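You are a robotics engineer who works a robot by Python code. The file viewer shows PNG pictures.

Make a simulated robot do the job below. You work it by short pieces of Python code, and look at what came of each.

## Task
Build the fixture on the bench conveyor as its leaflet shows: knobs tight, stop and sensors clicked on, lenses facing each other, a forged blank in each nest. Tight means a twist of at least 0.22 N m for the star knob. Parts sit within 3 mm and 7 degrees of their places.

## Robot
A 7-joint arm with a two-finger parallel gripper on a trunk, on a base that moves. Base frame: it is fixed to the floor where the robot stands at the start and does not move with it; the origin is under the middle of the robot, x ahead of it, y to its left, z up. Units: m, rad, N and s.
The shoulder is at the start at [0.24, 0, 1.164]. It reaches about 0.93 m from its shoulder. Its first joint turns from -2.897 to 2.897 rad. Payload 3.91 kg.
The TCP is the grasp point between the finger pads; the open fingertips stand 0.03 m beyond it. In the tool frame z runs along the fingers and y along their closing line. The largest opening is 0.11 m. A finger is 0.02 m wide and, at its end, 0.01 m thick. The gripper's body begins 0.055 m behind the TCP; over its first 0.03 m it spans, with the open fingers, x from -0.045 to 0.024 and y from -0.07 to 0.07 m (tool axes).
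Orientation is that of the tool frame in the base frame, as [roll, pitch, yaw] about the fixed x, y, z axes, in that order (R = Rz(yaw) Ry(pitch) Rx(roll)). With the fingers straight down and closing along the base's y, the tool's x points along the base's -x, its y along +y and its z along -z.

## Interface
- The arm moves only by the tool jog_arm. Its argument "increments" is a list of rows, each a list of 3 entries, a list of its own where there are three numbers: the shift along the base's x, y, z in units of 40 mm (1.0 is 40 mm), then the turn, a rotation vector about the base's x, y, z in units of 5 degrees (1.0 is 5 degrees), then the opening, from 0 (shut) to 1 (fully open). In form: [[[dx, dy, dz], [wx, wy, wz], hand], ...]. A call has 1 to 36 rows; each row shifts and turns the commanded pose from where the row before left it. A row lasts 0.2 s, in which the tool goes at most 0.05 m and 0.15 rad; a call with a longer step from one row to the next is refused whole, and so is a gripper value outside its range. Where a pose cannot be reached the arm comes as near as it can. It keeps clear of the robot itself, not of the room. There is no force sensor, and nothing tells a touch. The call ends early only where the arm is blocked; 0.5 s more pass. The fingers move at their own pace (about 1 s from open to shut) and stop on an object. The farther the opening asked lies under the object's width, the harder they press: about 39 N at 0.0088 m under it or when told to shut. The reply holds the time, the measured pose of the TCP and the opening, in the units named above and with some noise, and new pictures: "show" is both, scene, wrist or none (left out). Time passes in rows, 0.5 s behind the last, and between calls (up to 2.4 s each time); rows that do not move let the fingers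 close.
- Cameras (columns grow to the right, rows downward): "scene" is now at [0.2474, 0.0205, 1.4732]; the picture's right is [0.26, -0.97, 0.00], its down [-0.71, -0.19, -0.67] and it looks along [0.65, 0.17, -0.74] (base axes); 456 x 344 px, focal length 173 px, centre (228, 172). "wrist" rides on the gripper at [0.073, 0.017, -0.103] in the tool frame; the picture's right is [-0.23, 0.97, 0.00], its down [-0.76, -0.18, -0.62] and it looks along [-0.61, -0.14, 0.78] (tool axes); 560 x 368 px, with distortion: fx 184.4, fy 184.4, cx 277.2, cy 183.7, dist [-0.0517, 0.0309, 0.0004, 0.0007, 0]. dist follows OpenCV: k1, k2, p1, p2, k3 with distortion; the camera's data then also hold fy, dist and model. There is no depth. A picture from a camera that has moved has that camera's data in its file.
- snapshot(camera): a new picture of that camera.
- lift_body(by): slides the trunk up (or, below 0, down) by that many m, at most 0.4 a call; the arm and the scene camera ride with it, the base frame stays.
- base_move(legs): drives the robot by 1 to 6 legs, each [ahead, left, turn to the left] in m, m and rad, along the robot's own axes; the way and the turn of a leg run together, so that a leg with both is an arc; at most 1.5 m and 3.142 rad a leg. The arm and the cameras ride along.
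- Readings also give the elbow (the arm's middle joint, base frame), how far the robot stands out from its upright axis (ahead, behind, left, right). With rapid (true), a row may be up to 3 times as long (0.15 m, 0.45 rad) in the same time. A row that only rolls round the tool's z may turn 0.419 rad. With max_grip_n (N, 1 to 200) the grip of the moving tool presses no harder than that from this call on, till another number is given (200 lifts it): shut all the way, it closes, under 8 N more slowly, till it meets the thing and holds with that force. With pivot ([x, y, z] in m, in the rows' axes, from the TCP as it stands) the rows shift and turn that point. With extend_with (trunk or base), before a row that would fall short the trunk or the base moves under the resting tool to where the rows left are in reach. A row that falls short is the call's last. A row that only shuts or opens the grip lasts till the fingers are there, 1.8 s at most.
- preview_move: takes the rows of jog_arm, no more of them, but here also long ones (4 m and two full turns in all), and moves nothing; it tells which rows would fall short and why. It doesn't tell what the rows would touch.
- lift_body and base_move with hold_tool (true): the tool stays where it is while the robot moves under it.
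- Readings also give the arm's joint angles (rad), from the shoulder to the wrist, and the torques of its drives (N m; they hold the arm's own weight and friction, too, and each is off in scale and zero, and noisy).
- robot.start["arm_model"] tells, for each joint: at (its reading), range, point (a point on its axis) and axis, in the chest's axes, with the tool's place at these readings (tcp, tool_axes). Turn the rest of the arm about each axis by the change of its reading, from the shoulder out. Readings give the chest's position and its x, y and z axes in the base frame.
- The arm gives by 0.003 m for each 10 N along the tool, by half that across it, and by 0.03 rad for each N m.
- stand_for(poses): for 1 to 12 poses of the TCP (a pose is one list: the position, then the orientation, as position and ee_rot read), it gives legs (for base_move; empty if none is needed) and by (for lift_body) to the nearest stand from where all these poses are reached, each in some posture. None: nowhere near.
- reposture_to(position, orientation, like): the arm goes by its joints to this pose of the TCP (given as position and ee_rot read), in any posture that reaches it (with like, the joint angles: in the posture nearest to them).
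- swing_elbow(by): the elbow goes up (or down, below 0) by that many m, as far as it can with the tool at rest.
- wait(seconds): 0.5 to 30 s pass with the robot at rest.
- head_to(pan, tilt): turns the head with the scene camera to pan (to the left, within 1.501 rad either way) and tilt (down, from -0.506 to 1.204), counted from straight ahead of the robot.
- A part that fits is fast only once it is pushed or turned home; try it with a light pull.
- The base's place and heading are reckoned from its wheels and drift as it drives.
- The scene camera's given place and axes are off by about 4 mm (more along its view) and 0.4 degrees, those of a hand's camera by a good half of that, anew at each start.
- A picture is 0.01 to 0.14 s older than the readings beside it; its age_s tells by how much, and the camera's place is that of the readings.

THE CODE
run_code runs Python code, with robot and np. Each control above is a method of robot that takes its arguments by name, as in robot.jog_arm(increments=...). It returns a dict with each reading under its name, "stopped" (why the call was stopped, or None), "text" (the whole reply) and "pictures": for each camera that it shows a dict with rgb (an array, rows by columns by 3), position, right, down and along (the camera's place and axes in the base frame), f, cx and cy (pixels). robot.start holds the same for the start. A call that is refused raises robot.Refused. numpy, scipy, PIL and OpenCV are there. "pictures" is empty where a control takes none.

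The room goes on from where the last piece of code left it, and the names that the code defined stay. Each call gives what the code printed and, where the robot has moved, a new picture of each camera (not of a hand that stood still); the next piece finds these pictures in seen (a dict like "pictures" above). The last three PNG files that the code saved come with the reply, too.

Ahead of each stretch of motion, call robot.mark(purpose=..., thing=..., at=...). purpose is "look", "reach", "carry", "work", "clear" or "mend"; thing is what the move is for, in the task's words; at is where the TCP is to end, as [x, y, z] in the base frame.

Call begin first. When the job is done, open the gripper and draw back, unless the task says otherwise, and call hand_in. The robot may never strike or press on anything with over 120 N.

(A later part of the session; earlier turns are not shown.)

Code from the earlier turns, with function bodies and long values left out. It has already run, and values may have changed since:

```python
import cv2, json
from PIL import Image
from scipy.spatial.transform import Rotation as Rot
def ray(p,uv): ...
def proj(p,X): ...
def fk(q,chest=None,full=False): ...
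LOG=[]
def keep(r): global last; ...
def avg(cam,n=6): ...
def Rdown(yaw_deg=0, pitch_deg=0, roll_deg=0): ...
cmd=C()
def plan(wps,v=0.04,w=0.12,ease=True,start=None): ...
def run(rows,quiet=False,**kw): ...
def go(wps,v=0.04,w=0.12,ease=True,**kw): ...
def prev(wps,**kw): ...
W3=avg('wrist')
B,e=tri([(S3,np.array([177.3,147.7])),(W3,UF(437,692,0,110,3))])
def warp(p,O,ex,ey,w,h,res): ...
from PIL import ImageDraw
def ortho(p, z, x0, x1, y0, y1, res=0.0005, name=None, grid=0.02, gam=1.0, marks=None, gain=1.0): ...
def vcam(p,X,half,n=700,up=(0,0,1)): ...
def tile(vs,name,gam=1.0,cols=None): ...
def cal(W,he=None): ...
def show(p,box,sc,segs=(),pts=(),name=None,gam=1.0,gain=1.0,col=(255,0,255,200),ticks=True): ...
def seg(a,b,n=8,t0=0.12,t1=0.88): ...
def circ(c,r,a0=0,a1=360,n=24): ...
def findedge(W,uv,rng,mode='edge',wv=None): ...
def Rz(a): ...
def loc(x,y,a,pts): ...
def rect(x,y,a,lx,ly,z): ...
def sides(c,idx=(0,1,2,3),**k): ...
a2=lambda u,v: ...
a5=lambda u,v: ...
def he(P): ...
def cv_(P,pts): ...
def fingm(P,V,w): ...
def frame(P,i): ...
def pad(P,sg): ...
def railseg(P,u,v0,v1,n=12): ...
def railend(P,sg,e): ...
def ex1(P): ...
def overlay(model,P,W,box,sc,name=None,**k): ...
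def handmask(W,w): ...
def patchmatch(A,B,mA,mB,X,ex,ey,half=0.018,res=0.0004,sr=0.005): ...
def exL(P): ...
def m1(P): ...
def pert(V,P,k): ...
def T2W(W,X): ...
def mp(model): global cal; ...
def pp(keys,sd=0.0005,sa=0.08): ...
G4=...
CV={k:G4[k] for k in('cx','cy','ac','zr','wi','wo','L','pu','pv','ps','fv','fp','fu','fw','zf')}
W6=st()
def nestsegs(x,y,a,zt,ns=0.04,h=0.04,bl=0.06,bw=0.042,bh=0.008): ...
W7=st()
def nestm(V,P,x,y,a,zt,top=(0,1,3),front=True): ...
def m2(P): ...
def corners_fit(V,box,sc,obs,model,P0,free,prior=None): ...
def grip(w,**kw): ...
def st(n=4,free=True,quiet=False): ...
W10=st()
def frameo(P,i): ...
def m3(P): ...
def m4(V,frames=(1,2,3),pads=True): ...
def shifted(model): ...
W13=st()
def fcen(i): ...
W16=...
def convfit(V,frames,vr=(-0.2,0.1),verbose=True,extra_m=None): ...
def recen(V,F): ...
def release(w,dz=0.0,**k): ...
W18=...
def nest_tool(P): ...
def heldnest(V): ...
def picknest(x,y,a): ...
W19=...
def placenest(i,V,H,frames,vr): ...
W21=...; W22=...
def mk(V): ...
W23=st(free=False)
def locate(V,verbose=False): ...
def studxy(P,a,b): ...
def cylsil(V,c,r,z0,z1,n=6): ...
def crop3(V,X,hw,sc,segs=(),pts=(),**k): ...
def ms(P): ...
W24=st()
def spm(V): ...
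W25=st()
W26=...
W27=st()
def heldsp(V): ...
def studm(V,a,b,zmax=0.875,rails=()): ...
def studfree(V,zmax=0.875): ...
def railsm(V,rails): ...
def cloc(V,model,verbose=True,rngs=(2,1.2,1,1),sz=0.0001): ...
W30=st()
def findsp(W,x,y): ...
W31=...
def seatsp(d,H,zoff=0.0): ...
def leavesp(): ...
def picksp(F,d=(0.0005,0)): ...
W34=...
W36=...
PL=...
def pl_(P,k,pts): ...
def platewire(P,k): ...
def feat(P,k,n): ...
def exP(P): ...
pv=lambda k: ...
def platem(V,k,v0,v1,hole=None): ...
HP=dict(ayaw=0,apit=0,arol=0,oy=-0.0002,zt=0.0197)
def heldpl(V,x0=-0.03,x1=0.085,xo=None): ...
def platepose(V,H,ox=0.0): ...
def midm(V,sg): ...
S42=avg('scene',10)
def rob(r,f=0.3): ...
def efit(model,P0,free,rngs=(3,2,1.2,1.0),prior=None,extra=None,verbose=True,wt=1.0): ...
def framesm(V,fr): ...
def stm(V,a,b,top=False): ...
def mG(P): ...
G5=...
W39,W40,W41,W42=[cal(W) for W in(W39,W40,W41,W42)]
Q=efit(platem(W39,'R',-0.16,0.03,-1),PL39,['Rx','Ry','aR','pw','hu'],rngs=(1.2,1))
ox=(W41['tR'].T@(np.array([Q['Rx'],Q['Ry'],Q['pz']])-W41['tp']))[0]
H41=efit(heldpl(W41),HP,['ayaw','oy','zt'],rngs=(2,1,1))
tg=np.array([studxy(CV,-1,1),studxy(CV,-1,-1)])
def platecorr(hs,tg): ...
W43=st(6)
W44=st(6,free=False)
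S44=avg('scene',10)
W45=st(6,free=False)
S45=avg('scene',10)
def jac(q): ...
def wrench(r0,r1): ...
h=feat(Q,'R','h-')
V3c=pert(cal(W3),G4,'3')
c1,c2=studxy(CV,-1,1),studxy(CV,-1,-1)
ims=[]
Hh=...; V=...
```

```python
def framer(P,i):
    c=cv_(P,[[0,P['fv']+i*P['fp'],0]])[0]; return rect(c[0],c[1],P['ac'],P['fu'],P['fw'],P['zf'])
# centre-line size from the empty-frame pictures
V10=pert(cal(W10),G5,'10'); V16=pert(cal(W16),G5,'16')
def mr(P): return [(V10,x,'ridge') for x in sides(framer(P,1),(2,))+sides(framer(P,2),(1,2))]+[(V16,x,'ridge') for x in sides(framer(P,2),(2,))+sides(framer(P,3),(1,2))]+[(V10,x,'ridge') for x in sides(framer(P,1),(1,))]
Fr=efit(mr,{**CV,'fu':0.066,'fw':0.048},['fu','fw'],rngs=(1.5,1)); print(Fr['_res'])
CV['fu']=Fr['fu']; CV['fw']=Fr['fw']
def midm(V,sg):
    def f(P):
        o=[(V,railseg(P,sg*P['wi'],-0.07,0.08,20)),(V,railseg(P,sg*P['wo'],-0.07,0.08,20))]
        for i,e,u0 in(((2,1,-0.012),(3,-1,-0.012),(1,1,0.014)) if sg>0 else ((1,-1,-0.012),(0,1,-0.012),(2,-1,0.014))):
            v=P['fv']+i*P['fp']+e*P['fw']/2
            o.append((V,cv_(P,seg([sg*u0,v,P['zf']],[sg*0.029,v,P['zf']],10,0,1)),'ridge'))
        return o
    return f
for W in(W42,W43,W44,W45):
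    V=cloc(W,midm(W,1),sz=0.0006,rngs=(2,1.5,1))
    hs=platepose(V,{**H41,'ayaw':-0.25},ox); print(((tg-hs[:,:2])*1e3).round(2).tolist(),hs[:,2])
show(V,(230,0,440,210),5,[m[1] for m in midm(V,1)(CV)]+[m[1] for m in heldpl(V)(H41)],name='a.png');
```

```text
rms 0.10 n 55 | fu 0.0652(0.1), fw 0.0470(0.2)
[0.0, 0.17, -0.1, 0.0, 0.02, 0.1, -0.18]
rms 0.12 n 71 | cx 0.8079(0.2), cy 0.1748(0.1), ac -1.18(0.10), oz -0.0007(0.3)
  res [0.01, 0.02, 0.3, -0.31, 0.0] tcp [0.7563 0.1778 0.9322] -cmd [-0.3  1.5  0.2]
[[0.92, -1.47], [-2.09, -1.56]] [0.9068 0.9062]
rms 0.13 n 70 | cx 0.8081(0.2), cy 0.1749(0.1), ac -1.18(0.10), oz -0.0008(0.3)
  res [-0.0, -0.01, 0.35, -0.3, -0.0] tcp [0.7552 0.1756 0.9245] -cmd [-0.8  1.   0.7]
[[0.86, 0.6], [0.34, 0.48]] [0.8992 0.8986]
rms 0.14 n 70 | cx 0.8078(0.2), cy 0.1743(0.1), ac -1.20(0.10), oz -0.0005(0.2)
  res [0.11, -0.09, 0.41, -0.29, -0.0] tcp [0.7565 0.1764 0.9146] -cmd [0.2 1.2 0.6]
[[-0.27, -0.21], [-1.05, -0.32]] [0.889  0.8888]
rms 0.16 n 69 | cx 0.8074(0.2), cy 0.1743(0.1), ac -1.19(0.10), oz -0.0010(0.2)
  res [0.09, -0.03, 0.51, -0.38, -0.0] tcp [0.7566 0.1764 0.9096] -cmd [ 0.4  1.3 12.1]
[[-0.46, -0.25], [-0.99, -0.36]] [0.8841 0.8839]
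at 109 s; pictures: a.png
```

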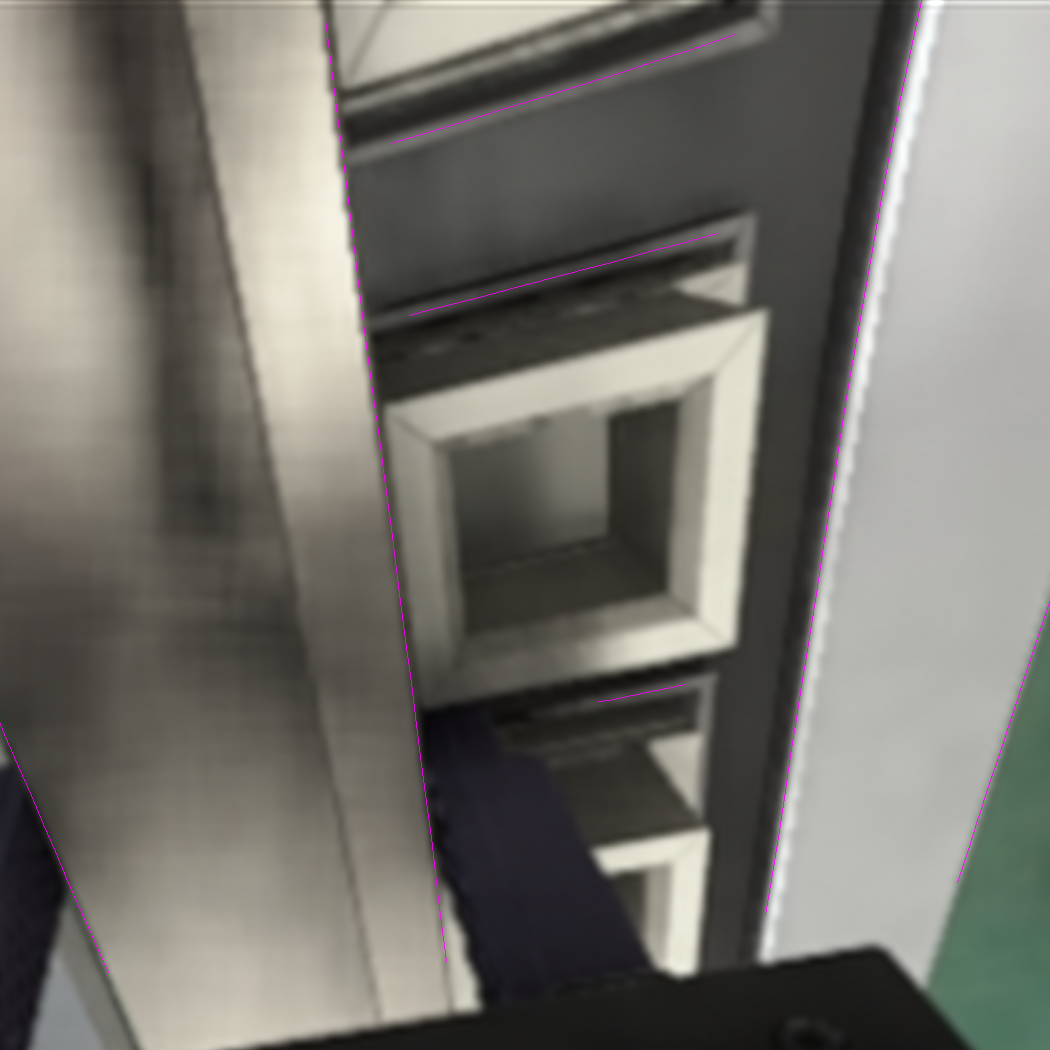

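```python
robot.mark(purpose='mend',thing='guide plate',at=[0.7555,0.1755,0.901])
r_free=LOG[-2]
p=cmd.p[:2]+[-0.0009,-0.0002]
go([([*cmd.p[:2],0.9105],None)],v=0.014,quiet=True,ease=False)
go([([*p,0.9105],None),([*p,0.905],None)],v=0.003,ease=False)
W46=st(6,free=False); print(wrench(r_free,last))
V=cloc(W46,midm(W46,1),sz=0.0006,rngs=(2,1.5,1))
hs=platepose(V,{**H41,'ayaw':-0.25},ox); print(((tg-hs[:,:2])*1e3).round(2).tolist(),hs[:,2])
```

```text
t 110.1 pos [0.7547 0.1749 0.9062] err mm [-0.6 -0.1  1.2] rot err deg [ 0.06  0.2  -0.08] open 0.0589
   q [1.316, 1.587, -1.761, 2.492, 1.431, -1.443, 2.782] tq [-1.29, 9.87, 8.89, 0.93, -0.09, 0.07, 0.17] elb [0.5864, -0.1408, 1.1613] chz 1.1619
est [0.7543 0.1747 0.9052] cam-cmd [-1.4 -0.4 -0.9] read-cmd [-0.6 -0.1  1.2] rot [ 0.07  0.17 -0.04]
[ 1.2923 -0.1145  1.3757  0.0302  0.4518  0.0506]
rms 0.23 n 34 | cx 0.8078(2.0), cy 0.1740(0.1), ac -1.11(0.16), oz -0.0012(0.3)
  res [None, None, 0.51, -0.34, 0.0] tcp [0.7543 0.1763 0.9064] -cmd [-1.   1.3  1.4]
[[0.55, -0.23], [2.45, -0.39]] [0.8809 0.8806]
at 110 s; pictures: scene, wrist
```

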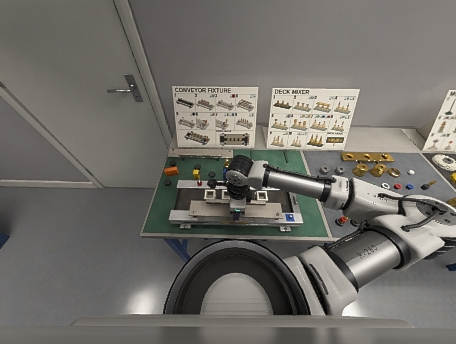

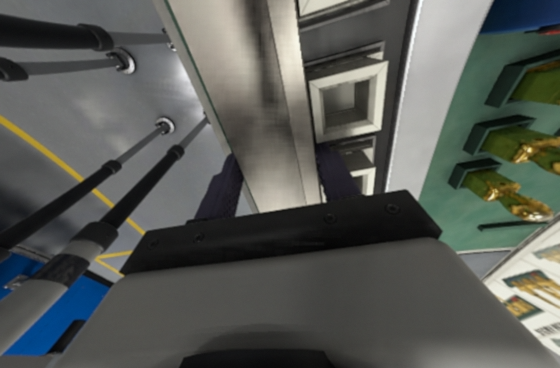

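```python
robot.mark(purpose='carry',thing='guide plate',at=[0.7555,0.1755,0.901])
go([([*cmd.p[:2],0.8985],None)],v=0.004,ease=False)
W47=st(6,free=False); print(wrench(r_free,last))
V=cloc(W47,midm(W47,1),sz=0.0006,rngs=(3.5,2,1.5,1))
hs=platepose(V,{**H41,'ayaw':-0.25},ox); print(((tg-hs[:,:2])*1e3).round(2).tolist(),hs[:,2])
S47=avg('scene',10)
tile([show(S47,(180,185,300,230),10)],'a.png')
```

```text
t 110.7 pos [0.7549 0.1754 0.9009] err mm [-0.4  0.4  2.4] rot err deg [0.06 0.09 0.09] open 0.0589
   q [1.314, 1.58, -1.775, 2.489, 1.414, -1.44, 2.78] tq [-0.52, 9.19, 6.84, 0.51, -0.19, 0.06, 0.26] elb [0.5896, -0.1397, 1.1583] chz 1.162
est [0.7552 0.1744 0.9005] cam-cmd [ 0.1 -1.5  1.6] read-cmd [-0.4  0.4  2.4] rot [0.05 0.07 0.08]
[ 2.6958  2.0149  8.7815 -0.3638  0.8402  0.1409]
rms 0.17 n 68 | cx 0.8076(0.2), cy 0.1745(0.1), ac -1.18(0.10), oz -0.0011(0.2)
  res [0.1, -0.0, 0.5, -0.3, 0.0] tcp [0.7554 0.1754 0.9016] -cmd [0.  0.4 3.1]
[[-0.05, 0.72], [0.89, 0.58]] [0.8761 0.8759]
at 111 s; pictures: scene, wrist, a.png
```

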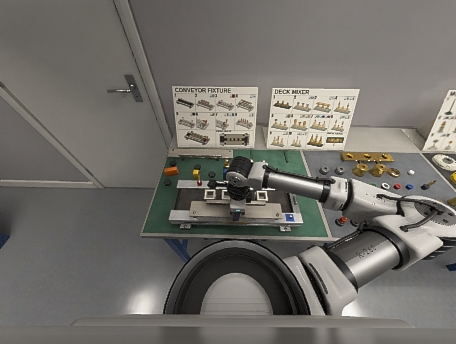

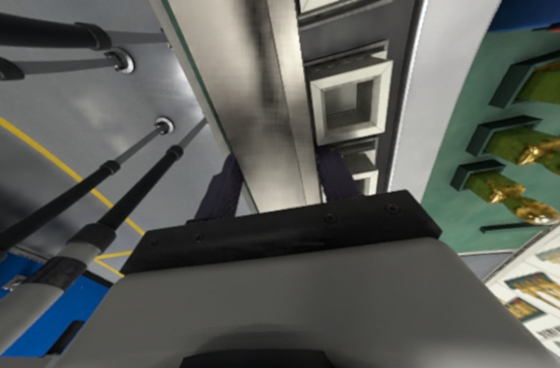

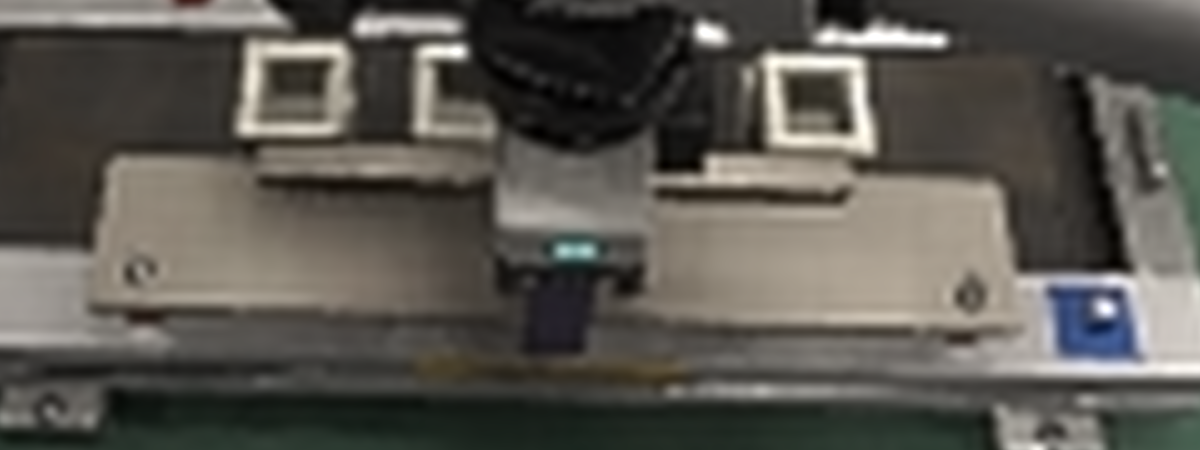

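```python
PL['pt']=0.008
p=cmd.p.copy()
robot.mark(purpose='clear',thing='guide plate',at=[p[0],p[1],0.945])
run(plan([(cmd.p+[0,0,0.002],None,None)])+[[[0,0,0],[0,0,0],0.070/0.11]],quiet=True)
robot.mark(purpose='reach',thing='second guide plate',at=[1.107,0.348,0.839])
wp=[([p[0],p[1],0.945],None),([0.79,0.20,0.96],None),([1.06,0.39,0.95],None,0.074),([1.107,0.412,0.925],Rdown(-91.3)),([1.107,0.406,0.905],None,None,0.03)]
prev(wp); go(wp)
W48=st(6)
Q=efit(platem(W48,'L',-0.03,0.16,1),PL,['Lx','Ly','aL','pw','hu'],rngs=(2.5,1.5,1)); print(Q['_res'])
show(W48,(0,0,560,240),3,platewire(Q,'L'),name='a.png');
```

```text
every row is in reach
t 114.9 pos [1.1064 0.4062 0.9054] err mm [-0.6  0.2  0.4] rot err deg [-0.06  0.04  0.11] open 0.0735
   q [0.143, 1.524, -1.655, 0.916, 1.585, -1.477, 2.365] tq [-0.75, 19.03, 7.54, -0.04, -0.07, 0.05, 0.11] elb [0.8266, 0.181, 1.143] chz 1.1629
est [1.1072 0.4062 0.9049] cam-cmd [ 0.8 -0.4 -0.5] read-cmd [-0.6  0.2  0.4] rot [-0.06 -0.    0.13]
rms 0.08 n 61 | Lx 1.1068(0.2), Ly 0.3475(0.1), aL -1.29(0.09), pw 0.0597(0.2), hu 0.0173(0.2)
[0.01, 0.2, 0.01, -0.08]
at 115 s; pictures: scene, wrist, a.png
```

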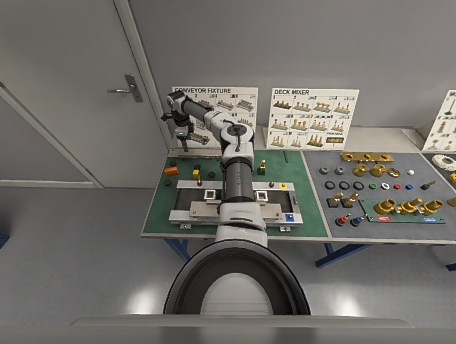

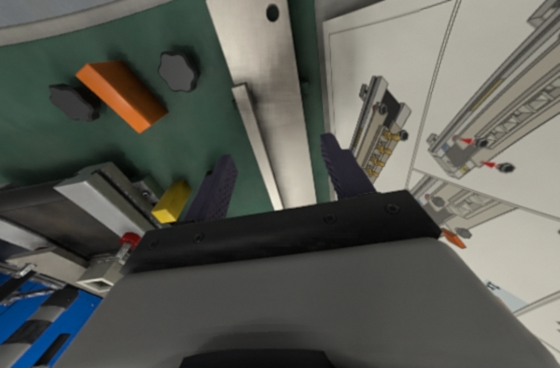

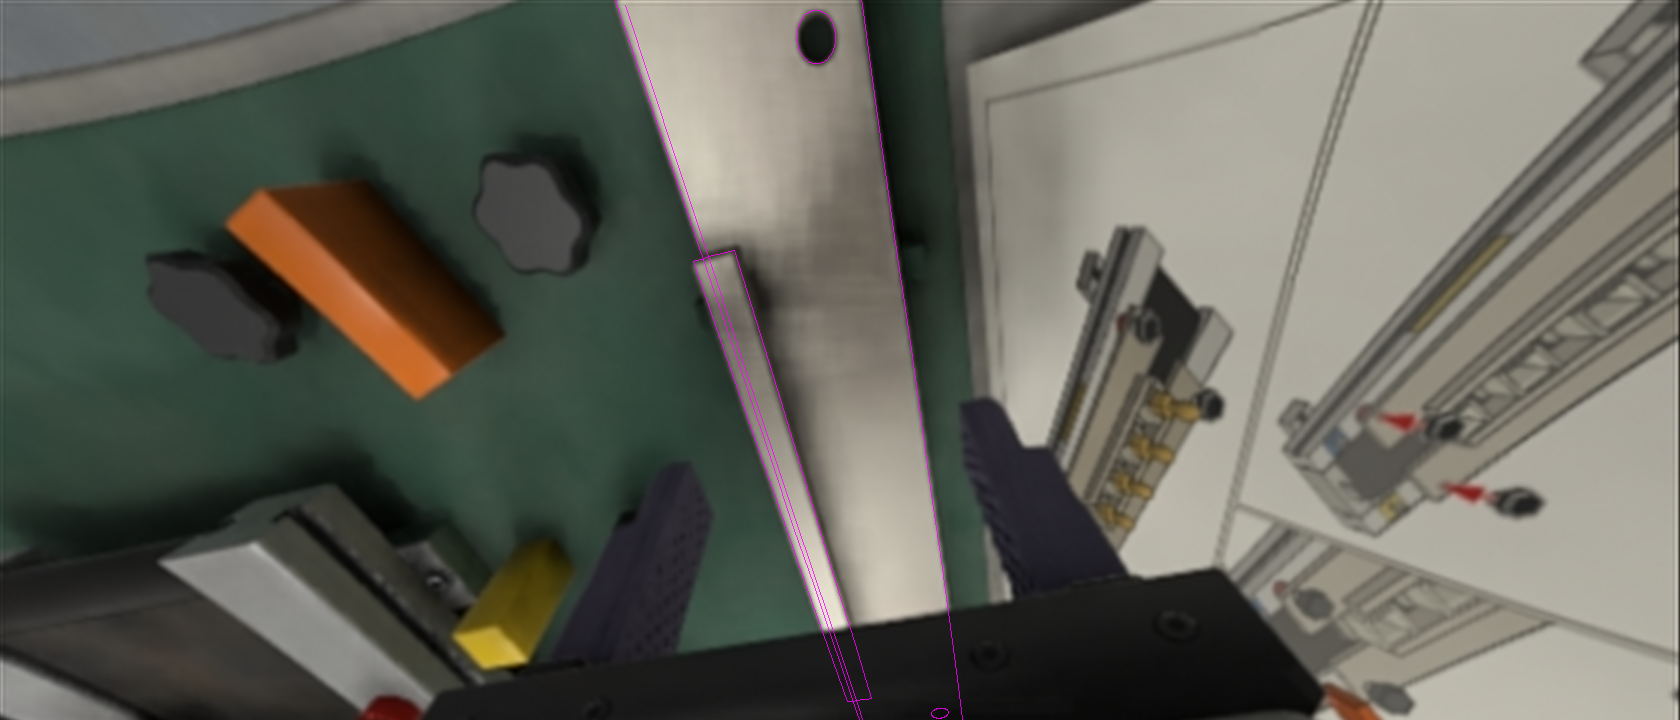

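```python
PL48=dict(Q)
x,y=Q['Lx']-0.0002,Q['Ly']
go([([x,y+0.012,0.888],Rdown(-90+Q['aL']-0.1)),([x,y,0.868],None),([x,y,0.839],None,None,0.018)],v=0.035)
W49=st(6)
Q=efit(platem(W49,'L',-0.03,0.075),PL48,['Lx','aL','pz'],rngs=(2,1,1)); print(Q['_res'])
if abs(Q['Lx']-x)<0.003 and None not in Q['_res']:
    grip(0.0); W50=st(6)
    a=ortho(W48,0.811,1.05,1.15,0.41,0.46,0.00012,grid=0.005,gain=2.5); b=ortho(W50,0.811,1.05,1.15,0.41,0.46,0.00012,grid=0.005,gain=2.5)
    tile([a,b],'a.png')
```

```text
t 116.4 pos [1.1052 0.3491 0.8389] err mm [-1.4  1.6 -0.1] rot err deg [-0.06  0.04  0.2 ] open 0.0735
   q [0.258, 1.44, -1.702, 0.976, 1.534, -1.389, 2.32] tq [-0.8, 19.14, 7.66, -0.18, 0.0, -0.01, 0.03] elb [0.8162, 0.1397, 1.1104] chz 1.161
est [1.1057 0.3482 0.8385] cam-cmd [-2.1  0.3 -1.1] read-cmd [-1.4  1.6 -0.1] rot [-0.09  0.02  0.18]
rms 0.07 n 36 | Lx 1.1063(0.1), aL -1.27(0.12), pz 0.8196(0.3)
[0.01, -0.09]
t 117.5 pos [1.1048 0.3473 0.8397] err mm [-1.8 -0.2  0.7] rot err deg [-0.06  0.04  0.2 ] open 0.0593
   q [0.258, 1.44, -1.702, 0.974, 1.534, -1.389, 2.318] tq [-0.69, 18.66, 7.9, 0.36, -0.04, 0.3, 0.15] elb [0.8162, 0.1397, 1.1104] chz 1.1609
est [1.1057 0.3476 0.8388] cam-cmd [-1.7 -0.2 -1. ] read-cmd [-1.8 -0.2  0.7] rot [-0.09  0.02  0.17]
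at 118 s; pictures: scene, wrist, a.png
```

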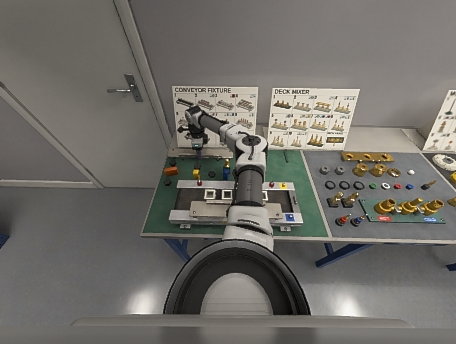

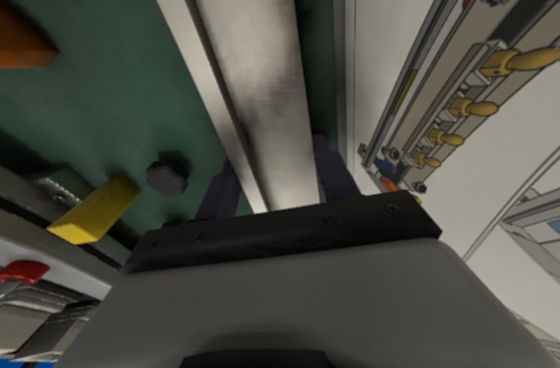

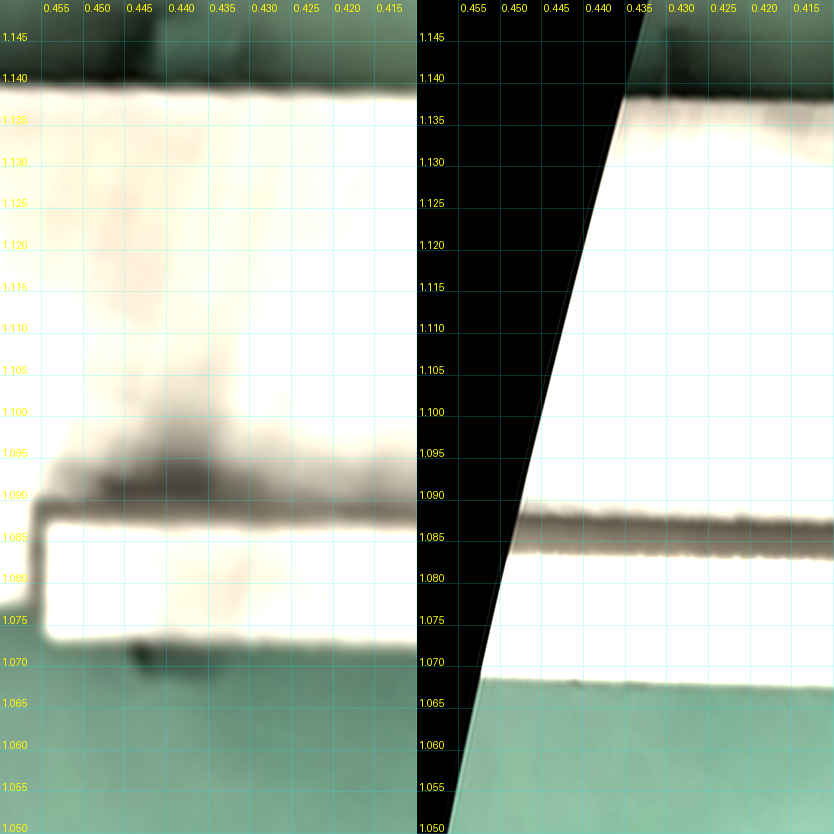

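```python
ey=np.array([-.5,0,-.866]); ex=Rz(-1.2)@np.array([0,-1.,0])
mA,mB=handmask(W48,0.074),handmask(W49,0.074)
best=None
for lx in(1.160,1.163,1.166,1.169):
    M=[]
    for y in np.arange(0.29,0.45,0.012):
        for h in np.arange(0.02,0.12,0.012):
            X=np.array([lx+(y-0.27)*0.021,y,0.8])-h*ey
            m=patchmatch(W48,W49,mA,mB,X,ex,ey,half=0.011,res=0.0003,sr=0.005)
            if m: M.append(np.r_[m[0],m[1],m[2]])
    M=np.array(M); print(lx,len(M),M[:,4:].mean(0)*1e3 if len(M) else None)
    if best is None or len(M)>len(best): best=M
M=best
def exR(P):
    A=W48;B=pert(W49,P,'49'); n=Rz(P['aly'])@[-np.cos(np.radians(P['all'])),0,np.sin(np.radians(P['all']))]; o=np.array([P['lx'],0.27,0.8])
    d=ray(A,M[:,:2]); X=A['position']+d*(((o-A['position'])@n)/(d@n))[:,None]
    return 0.5*(proj(B,X)-M[:,2:4]).ravel()
PR=pp(['49'],0.001,0.04)
mR=lambda P:platem(W48,'L',-0.03,0.16,1)(P)+platem(pert(W49,P,'49'),'L',-0.03,0.075)(P)
Q=efit(mR,{**PL48,**{k:0. for k in PR},'lx':1.164,'aly':-1.2,'all':30.},['Lx','Ly','aL','pw','hu','lx','aly','all']+list(PR),rngs=(1.5,1),prior={**PR,'aly':(-1.2,0.3),'all':(30,0.3)},extra=exR)
print({k:round(Q[k],4) for k in PR}, exR(Q).std()*2)
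B=pert(W49,Q,'49'); print('centre in tool',B['tR'].T@(np.array([Q['Lx'],Q['Ly'],Q['pz']])-B['tp']))
tile([show(W49,(240,0,480,200),3,gam=0.7),show(W50,(240,0,480,200),3,gam=0.7)],'a.png')
mp_=cv2.phaseCorrelate(W49['f32'][40:160,370:480].mean(-1),W50['f32'][40:160,370:480].mean(-1)); print(mp_)
```

```text
1.16 0 None
1.163 0 None
1.166 0 None
1.169 0 None
Traceback (most recent call last):
  File "code79", line 21, in <module>
    Q=efit(mR,{**PL48,**{k:0. for k in PR},'lx':1.164,'aly':-1.2,'all':30.},['Lx','Ly','aL','pw','hu','lx','aly','all']+list(PR),rngs=(1.5,1),prior={**PR,'aly':(-1.2,0.3),'all':(30,0.3)},extra=exR)
  File "code66", line 16, in efit
    o=least_squares(res,np.array([P[k] for k in free])/sc,x_scale=1.0,max_nfev=12,xtol=1e-6,ftol=1e-5)
  File "code66", line 14, in res
    if extra: r.append(rob(extra(Q),0.7))
                           ~~~~~^^^
  File "code79", line 17, in exR
    d=ray(A,M[:,:2]); X=A['position']+d*(((o-A['position'])@n)/(d@n))[:,None]
            ~^^^^^^
IndexError: too many indices for array: array is 1-dimensional, but 2 were indexed
at 118 s; pictures: none, as the robot has not moved
```

```python
O_=np.array([1.165+0.004,0.49,0.8])-0.14*ey
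tile([warp(W,O_,ex,ey,0.24,0.15,0.0003) for W in(W48,W49)],'a.png',gam=0.8)
```

```text
at 118 s; pictures: a.png
```

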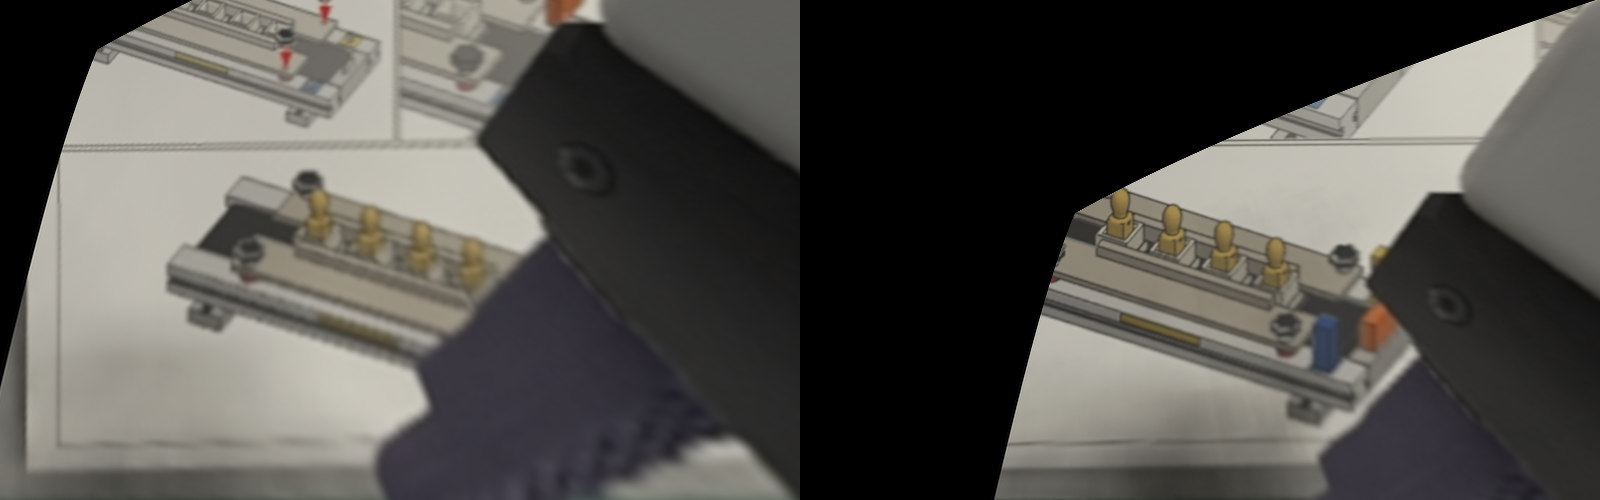

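```python
ox2=-0.0013
def heldpl2(V,x0=-0.03,x1=0.075):
    def f(P):
        Rr=Rot.from_euler('zyx',[P['ayaw'],P['apit'],P['arol']],degrees=True).as_matrix(); w=PL['pw']/2
        T=lambda pts:T2W(V,np.array(pts)@Rr.T+[0,P['oy'],P['zt']])
        return [(V,T(seg([x0,w,0],[x1+0.005,w,0],24,0,1))),(V,T(seg([x0,-w,-PL['rh']],[x1+0.018,-w,-PL['rh']],24,0,1)))]
    return f
def platepose2(V,H,ox=0.0):
    Rr=Rot.from_euler('zyx',[H['ayaw'],H['apit'],H['arol']],degrees=True).as_matrix()
    return T2W(V,np.array([[sg*0.15,PL['hu'],0.008] for sg in(1,-1)])@Rr.T+[ox,H['oy'],H['zt']])
PL['hu']=0.0175
H50=efit(heldpl2(W50),HP,['ayaw','oy','zt'],rngs=(2,1,1)); print(H50['_res'])
c=cv_(CV,[[(CV['su']-PL['hu']),0,0]])[0][:2]+[0.0003,-ox2-0.0006]
robot.mark(purpose='carry',thing='second guide plate',at=[*c,0.901])
p=cmd.p.copy(); yw=-91.12+H50['ayaw']-0.2
wp=[([p[0],p[1],0.86],None,None,0.015),([p[0],p[1],0.925],None,None,0.03),([1.07,0.322,0.96],None),([0.89,0.195,0.962],Rdown(yw)),([*c,0.950],None),([*c,0.932],None,None,0.015)]
go(wp)
W51=st(6)
H51=efit(heldpl2(W51),H50,['ayaw','oy'],rngs=(1.2,1)); print(H51['_res'])
show(W51,(0,0,560,240),3,[m[1] for m in heldpl2(W51)(H51)]+[np.vstack([framer(CV,i),framer(CV,i)[:1]]) for i in range(4)],name='a.png');
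```

```text
rms 0.05 n 48 | ayaw 0.04(0.11), oy 0.0001(0.1), zt 0.0187(0.3)
[-0.01, 0.01]
t 120.8 pos [0.8589 0.1758 0.9302] err mm [-1.5  0.6 -1.8] rot err deg [-0.06 -0.09  0.09] open 0.0593
   q [1.138, 1.621, -1.665, 2.176, 1.557, -1.464, 2.627] tq [-0.87, 11.9, 10.61, 0.01, -0.04, 0.06, 0.04] elb [0.6452, -0.1139, 1.1758] chz 1.1611
est [0.8596 0.1754 0.9306] cam-cmd [-1.7 -0.7 -2.6] read-cmd [-1.5  0.6 -1.8] rot [-0.09 -0.06  0.08]
rms 0.14 n 43 | ayaw 0.23(0.14), oy 0.0001(0.1)
[0.0, -0.0]
at 121 s; pictures: scene, wrist, a.png
```

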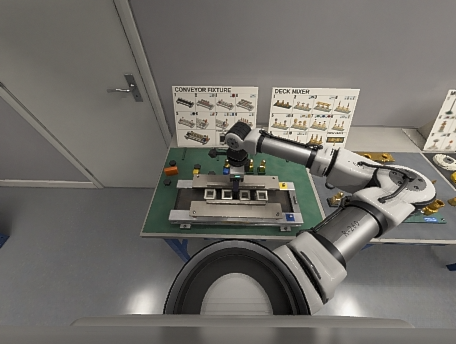

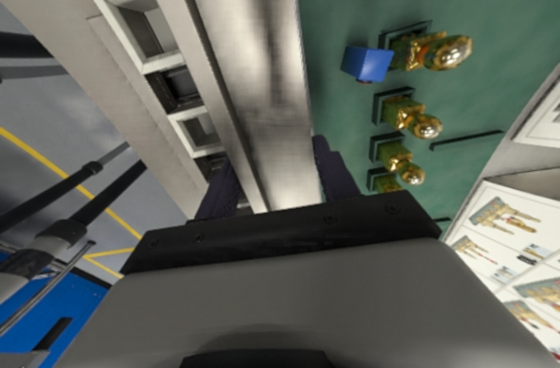

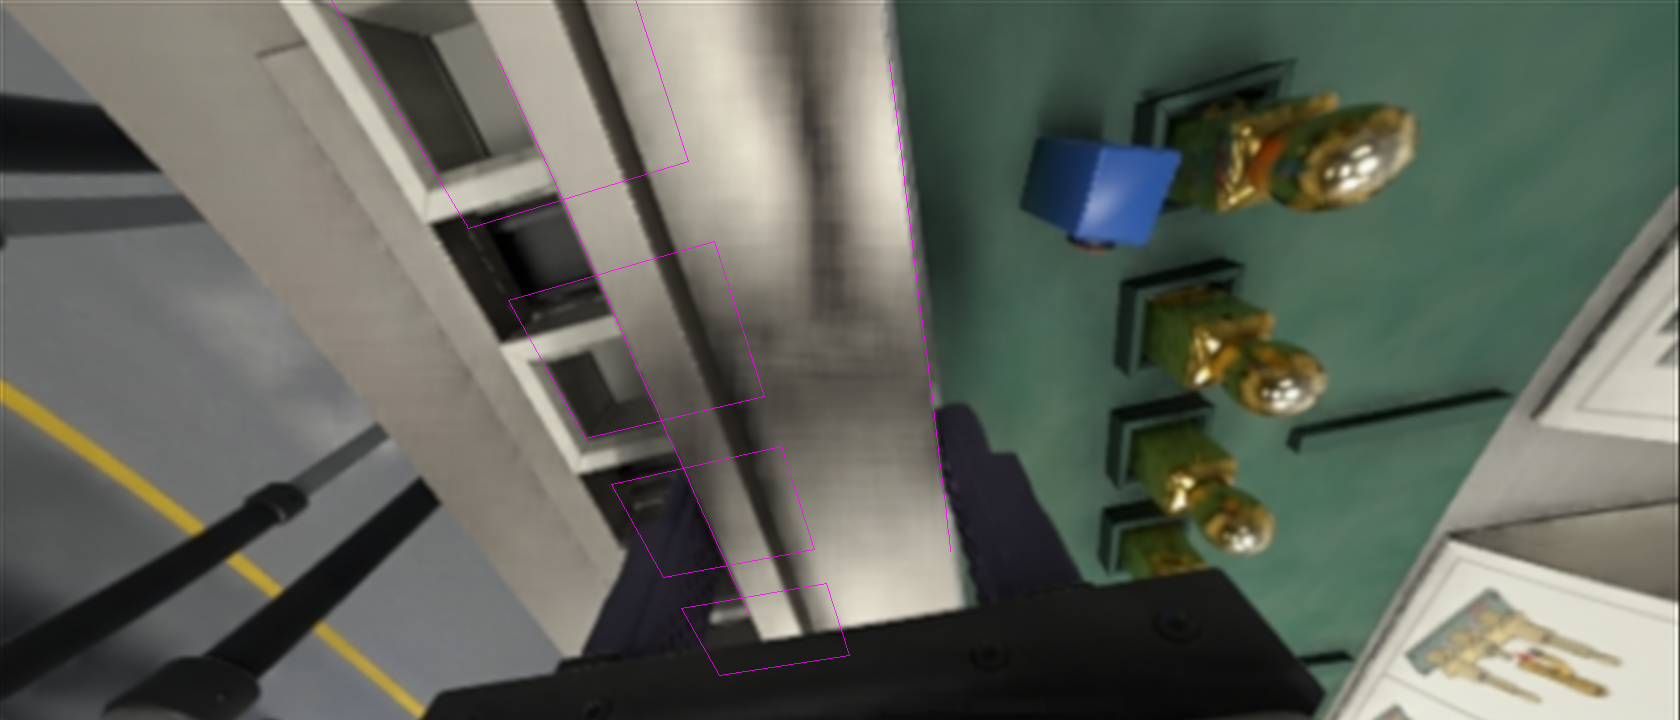

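```python
V43=cloc(W43,midm(W43,1),sz=0.0004,rngs=(2,1.5,1),verbose=False); V42=cloc(W42,midm(W42,1),sz=0.0004,rngs=(2,1.5,1),verbose=False); V47=cloc(W47,midm(W47,1),sz=0.0004,rngs=(3.5,2,1.5,1),verbose=False)
NS={}
for i in range(4): NS.update({f'nx{i}':fcen(i)[0],f'ny{i}':fcen(i)[1],f'an{i}':-1.1})
NS.update(ntx=0.0412,nty=0.0387,nz=0.8975)
def ntop(P,i): return rect(P[f'nx{i}'],P[f'ny{i}'],P[f'an{i}'],P['ntx'],P['nty'],P['nz'])
V22=pert(cal(W22),G5,'22'); V19=pert(cal(W19),G5,'19'); V27=pert(cal(W27),G5,'27'); V34=pert(cal(W34),G5,'34'); V31=pert(cal(W31),G5,'31')
ims=[show(V,b,4,[np.vstack([ntop(NS,i),ntop(NS,i)[:1]]) for i in range(4)]) for V,b in((V43,(280,0,400,160)),(V47,(280,0,400,160)),(V27,(210,0,330,160)),(W51,(110,0,230,160)))]
tile(ims,'a.png')
```

```text
at 121 s; pictures: a.png
```

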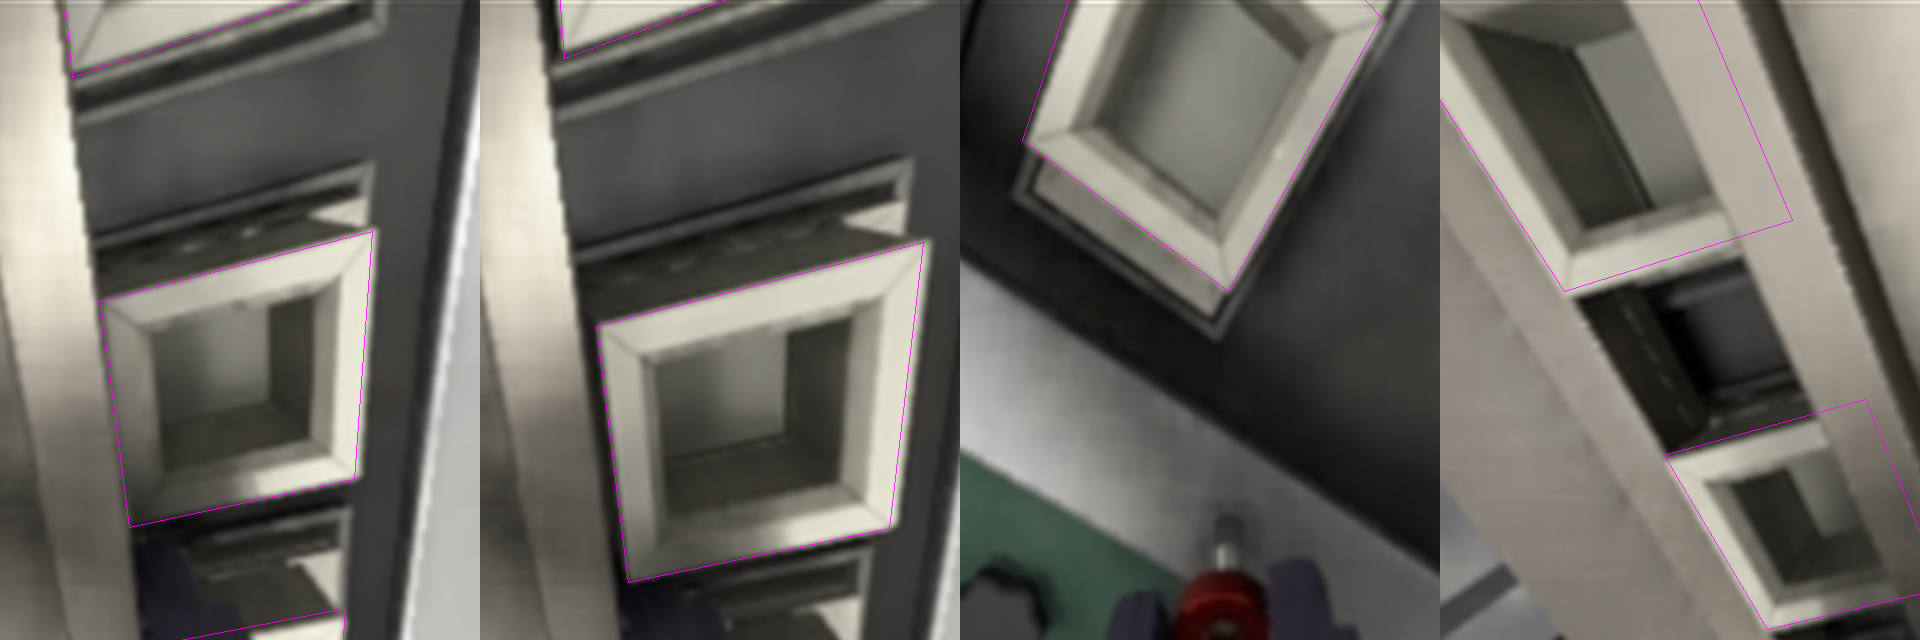

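```python
def nedge(P,i,side,t0=0.08,t1=0.92,n=8):
    c=ntop(P,i); return seg(c[side],c[(side+1)%4],n,t0,t1)   # 0:+x (from +y to -y) 1:-y (from +x to -x) 2:-x (from -y to +y) 3:+y (from -x to +x)
def mN(P):
    o=[]
    for V in(V42,V43,V47):
        o+=[(V,nedge(P,2,0)),(V,nedge(P,2,1,0.05,0.7)),(V,nedge(P,2,3)),(V,nedge(P,3,1,0.45,0.9))]
    o+=[(V,nedge(P,2,2,0.3,0.9)) for V in(V43,V47)]
    o+=[(V27,nedge(P,3,1,0.05,0.5)),(V27,nedge(P,3,3,0.2,0.9)),(V27,nedge(P,3,0))]
    o+=[(V22,nedge(P,1,s_)) for s_ in(0,1)]+[(V19,nedge(P,0,s_)) for s_ in(0,1,2,3)]+[(V19,nedge(P,1,s_)) for s_ in(1,2)]+[(V34,nedge(P,0,s_)) for s_ in(0,2,3)]
    return o
NS=efit(mN,NS,list(NS),rngs=(2.5,1.5,1),prior={f'an{i}':(-1.1,0.5) for i in range(4)}); print(NS['_res'])
def wloc(W,model,rngs=(2.5,1.5,1),sz=0.0006,verbose=True):
    PR=pp(['0'],0.0015,0.04); PR['dz0']=(0,sz); PR['az0']=(0,0.08)
    F=efit(lambda P:model(pert(W,P,'0')),{k:0. for k in PR},list(PR),rngs=rngs,prior=PR,verbose=False)
    V=pert(W,F,'0')
    if verbose: print('  res',F['_res'],'shift',np.round([F[k]*1e3 for k in('dx0','dy0','dz0')],1),round(F['az0'],2),'tcp',V['tp'],'-cmd',((V['tp']-W['raw']['cmdp'])*1e3).round(1))
    return V
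def nearplate(V,v0,v1):
    u=CV['su']-PL['hu']+PL['pw']/2; return [(V,cv_(CV,seg([-u,v0,0.8815],[-u,v1,0.8815],16,0,1)))]
def lm51(V): return [(V,nedge(NS,3,1,0.4,0.92)),(V,nedge(NS,3,2,0.05,0.8)),(V,nedge(NS,2,3,0.08,0.6)),(V,nedge(NS,2,1,0.4,0.9)),(V,nedge(NS,2,2))]
V=wloc(W51,lm51)
tg2=np.array([studxy(CV,1,1),studxy(CV,1,-1)])
Hm2={**H50,'ayaw':0.08}
hs=platepose2(V,Hm2,ox2); print(hs,(tg2-hs[:,:2])*1e3); d,a=platecorr(hs,tg2); print(d*1e3,a)
show(V,(0,0,340,230),4,[m[1] for m in lm51(V)+nearplate(V,-0.05,0.12)]+[railseg(CV,CV['wo'],-0.05,0.09)],name='a.png');
```

```text
rms 0.14 n 219 | nx0 0.8054(0.1), ny0 0.0764(0.1), an0 -1.15(0.26), nx1 0.8065(0.1), ny1 0.1414(0.2), an1 -1.13(0.32), nx2 0.8088(0.1), ny2 0.2086(0.1), an2 -1.02(0.15), nx3 0.8095(0.1), ny3 0.2748(0.0), an3 -0.91(0.16), ntx 0.0414(0.1), nty 0.0385(0.1), nz 0.8983(0.1)
[-0.08, -0.2, 0.05, -0.2, -0.02, -0.0, 0.0, 0.2, 0.18, 0.3, 0.0, 0.04, -0.25, 0.36, -0.24, -0.06, 0.04, -0.06, 0.3, -0.05, 0.1, -0.19, 0.29, -0.21, -0.06, -0.1, 0.08, -0.16]
  res [0.3, -0.29, 0.29, 0.01, 0.31] shift [1.  1.5 1.2] 0.08 tcp [0.8606 0.1769 0.9318] -cmd [ 0.2  1.7 -0.2]
[[0.8813 0.3252 0.905 ]
 [0.875  0.0252 0.9053]] [[-0.8193 -0.9378]
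 [-0.3394 -1.0722]]
[-0.5793 -1.005 ] 0.09211797485604639
at 121 s; pictures: a.png
```

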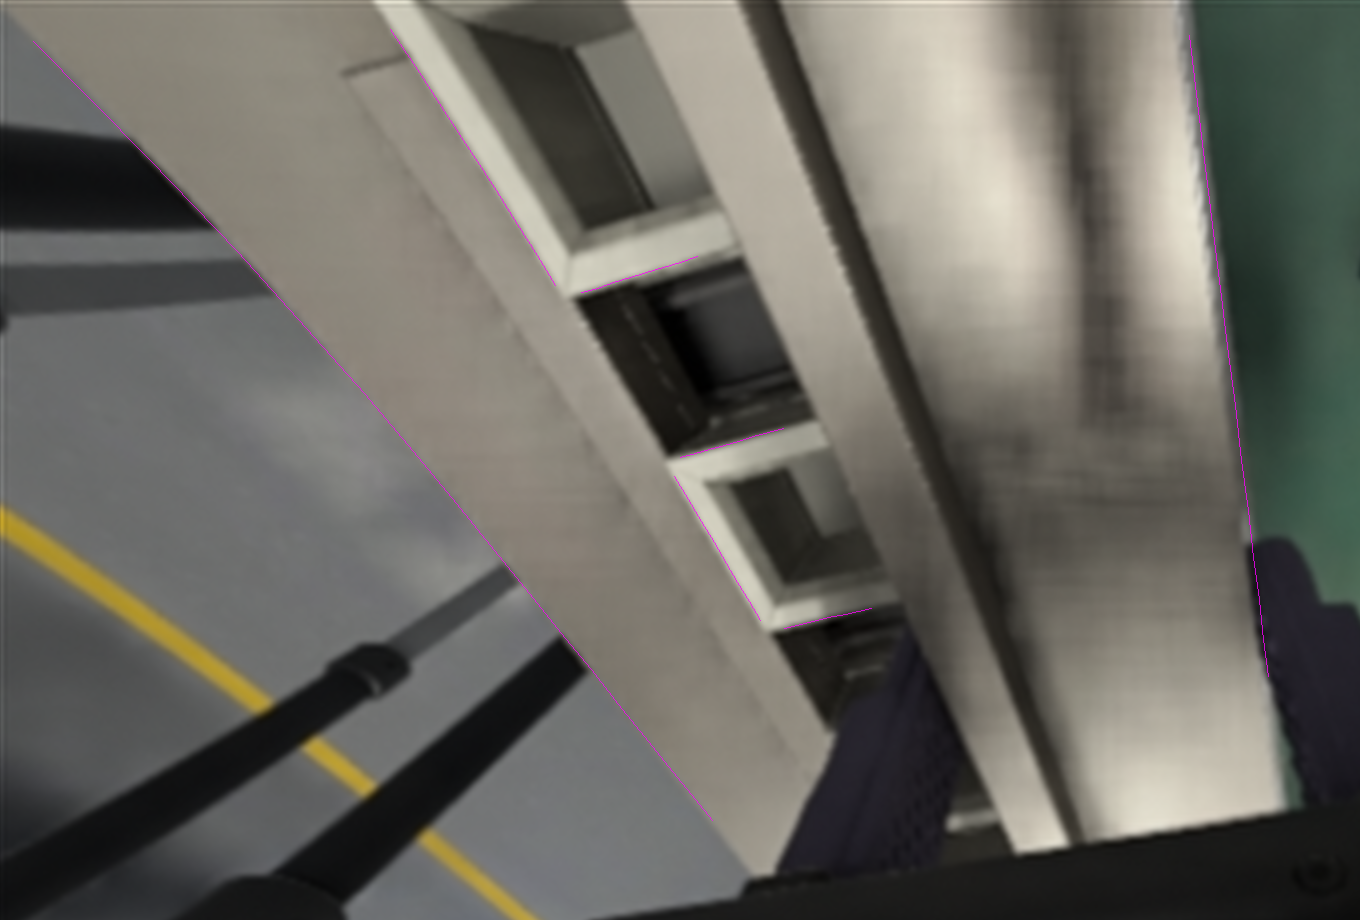

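```python
r_free=last
p=cmd.p[:2]+[-0.0004,-0.0007]
go([([*p,0.925],Rz(0.05)@cmd.R),([*p,0.9175],None)],v=0.005)
W52=st(6,free=False); print(wrench(r_free,last))
if W52['tp'][2]<0.9195:
    V=wloc(W52,lm51); hs=platepose2(V,Hm2,ox2); d,a=platecorr(hs,tg2); print(hs[:,2],d*1e3,a)
    p=cmd.p[:2]+0.6*np.clip(d,-0.001,0.001)
    go([([*p,0.912],None),([*p,0.904],None)],v=0.005)
    W53=st(6,free=False); print(wrench(r_free,last))
    V=wloc(W53,lm51); hs=platepose2(V,Hm2,ox2); d,a=platecorr(hs,tg2); print(hs[:,2],d*1e3,a)
    H53=efit(heldpl2(W53),H50,['ayaw','apit','oy','zt'],rngs=(1.5,1))
S53=avg('scene',10)
tile([show(S53,(180,165,300,210),10)],'a.png')
```

```text
t 121.8 pos [0.8594 0.1749 0.9169] err mm [-0.6  0.4 -0.6] rot err deg [-0.06  0.04  0.04] open 0.0593
   q [1.138, 1.602, -1.693, 2.175, 1.525, -1.452, 2.627] tq [-1.43, 12.02, 10.79, -0.01, 0.01, -0.01, 0.09] elb [0.645, -0.1161, 1.1672] chz 1.1611
est [0.8596 0.174  0.9173] cam-cmd [-0.1 -1.5  0.3] read-cmd [-0.6  0.4 -0.6] rot [-0.1  -0.01  0.08]
[-1.0156 -1.476  -0.5788  0.3431 -0.2823  0.0508]
  res [0.19, -0.18, 0.31, 0.1, 0.31] shift [0.6 1.6 0.7] 0.08 tcp [0.8603 0.1756 0.918 ] -cmd [0.3 1.  0.5]
[0.8911 0.8915] [-0.2663  0.3105] 0.047240023911116986
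t 123.0 pos [0.8595 0.1753 0.9035] err mm [-0.3  0.6 -0.5] rot err deg [-0.06  0.04  0.04] open 0.0593
   q [1.136, 1.581, -1.721, 2.169, 1.494, -1.44, 2.627] tq [-0.8, 11.95, 10.61, 0.72, -0.06, 0.0, 0.12] elb [0.648, -0.1102, 1.1587] chz 1.1611
est [0.8596 0.1747 0.9033] cam-cmd [-0.1 -0.7 -0.9] read-cmd [-0.3  0.6 -0.5] rot [-0.05 -0.02  0.03]
[ 2.5876 -0.1817 -0.406   0.103   0.5262  0.0805]
  res [0.15, -0.2, 0.19, 0.01, 0.49] shift [1.  1.1 1.4] 0.1 tcp [0.8606 0.1757 0.9047] -cmd [0.8 1.  0.7]
[0.878 0.878] [-0.629   0.1439] 0.07885564329123884
rms 0.10 n 46 | ayaw -0.31(0.17), apit -0.73(0.49), oy 0.0001(0.1), zt 0.0186(0.4)
at 123 s; pictures: scene, wrist, a.png
```

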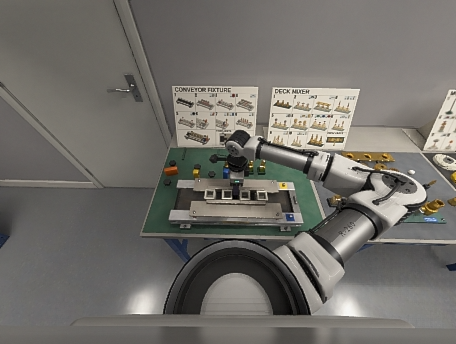

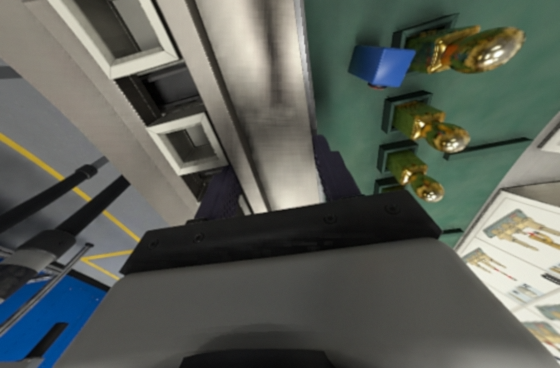

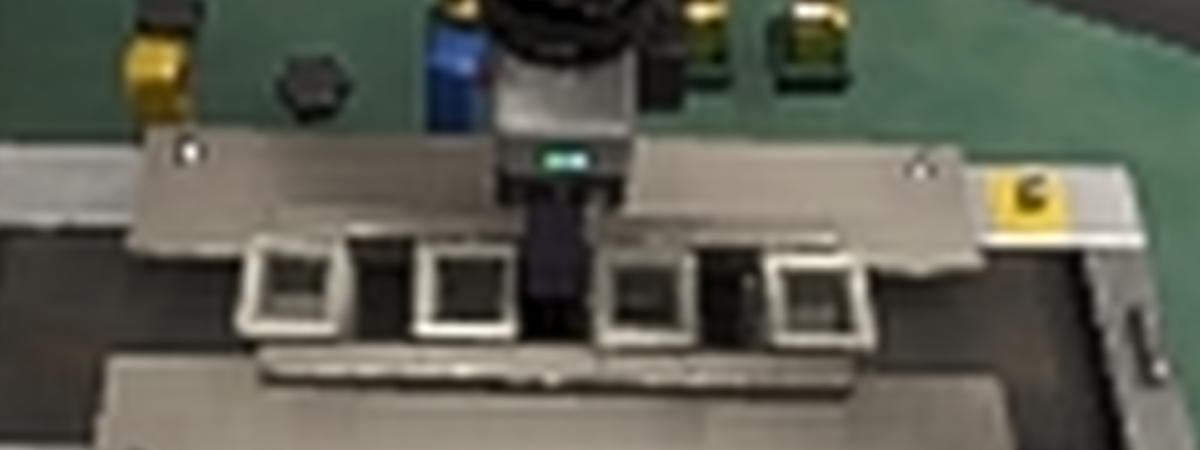

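```python
go([([*cmd.p[:2],0.898],None)],v=0.004,ease=False)
W54=st(6,free=False); print(wrench(r_free,last))
V=wloc(W54,lm51); print(platepose2(V,Hm2,ox2)[:,2])
W24,W25,W26,W30,W18,W21=[cal(W) for W in(W24,W25,W26,W30,W18,W21)]
KP={'A':(0.968,0.281),'B':(1.012,0.356),'C':(1.033,0.484),'D':(0.917,0.483)}
tile([vcam(W25,[*KP['A'],0.812],0.03,400),vcam(W25,[*KP['D'],0.812],0.03,400),vcam(W50,[*KP['B'],0.812],0.03,400),vcam(W30,[*KP['C'],0.812],0.03,400),vcam(W48,[*KP['D'],0.812],0.03,400),vcam(W18,[*KP['D'],0.812],0.03,400),vcam(W23,[*KP['D'],0.812],0.03,400),vcam(W48,[*KP['C'],0.812],0.03,400)],'a.png',cols=4,gam=0.55)
```

```text
t 123.5 pos [0.8595 0.1751 0.9004] err mm [-0.3  0.4  2.4] rot err deg [ 0.05 -0.26  0.04] open 0.0593
   q [1.134, 1.576, -1.73, 2.168, 1.484, -1.436, 2.628] tq [-1.63, 11.04, 8.66, 0.08, -0.11, 0.08, 0.13] elb [0.6475, -0.1116, 1.1577] chz 1.1613
est [0.8594 0.1745 0.9007] cam-cmd [-0.6 -0.9  3.1] read-cmd [-0.3  0.4  2.4] rot [-0.03 -0.24  0.03]
[-0.4122 -2.0334  5.7588  0.4583 -0.0027  0.0902]
  res [0.15, -0.22, 0.2, 0.05, 0.39] shift [1.5 1.2 0.8] 0.09 tcp [0.8608 0.1757 0.9015] -cmd [1.  1.  3.5]
[0.8749 0.8749]
at 124 s; pictures: scene, wrist, a.png
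```

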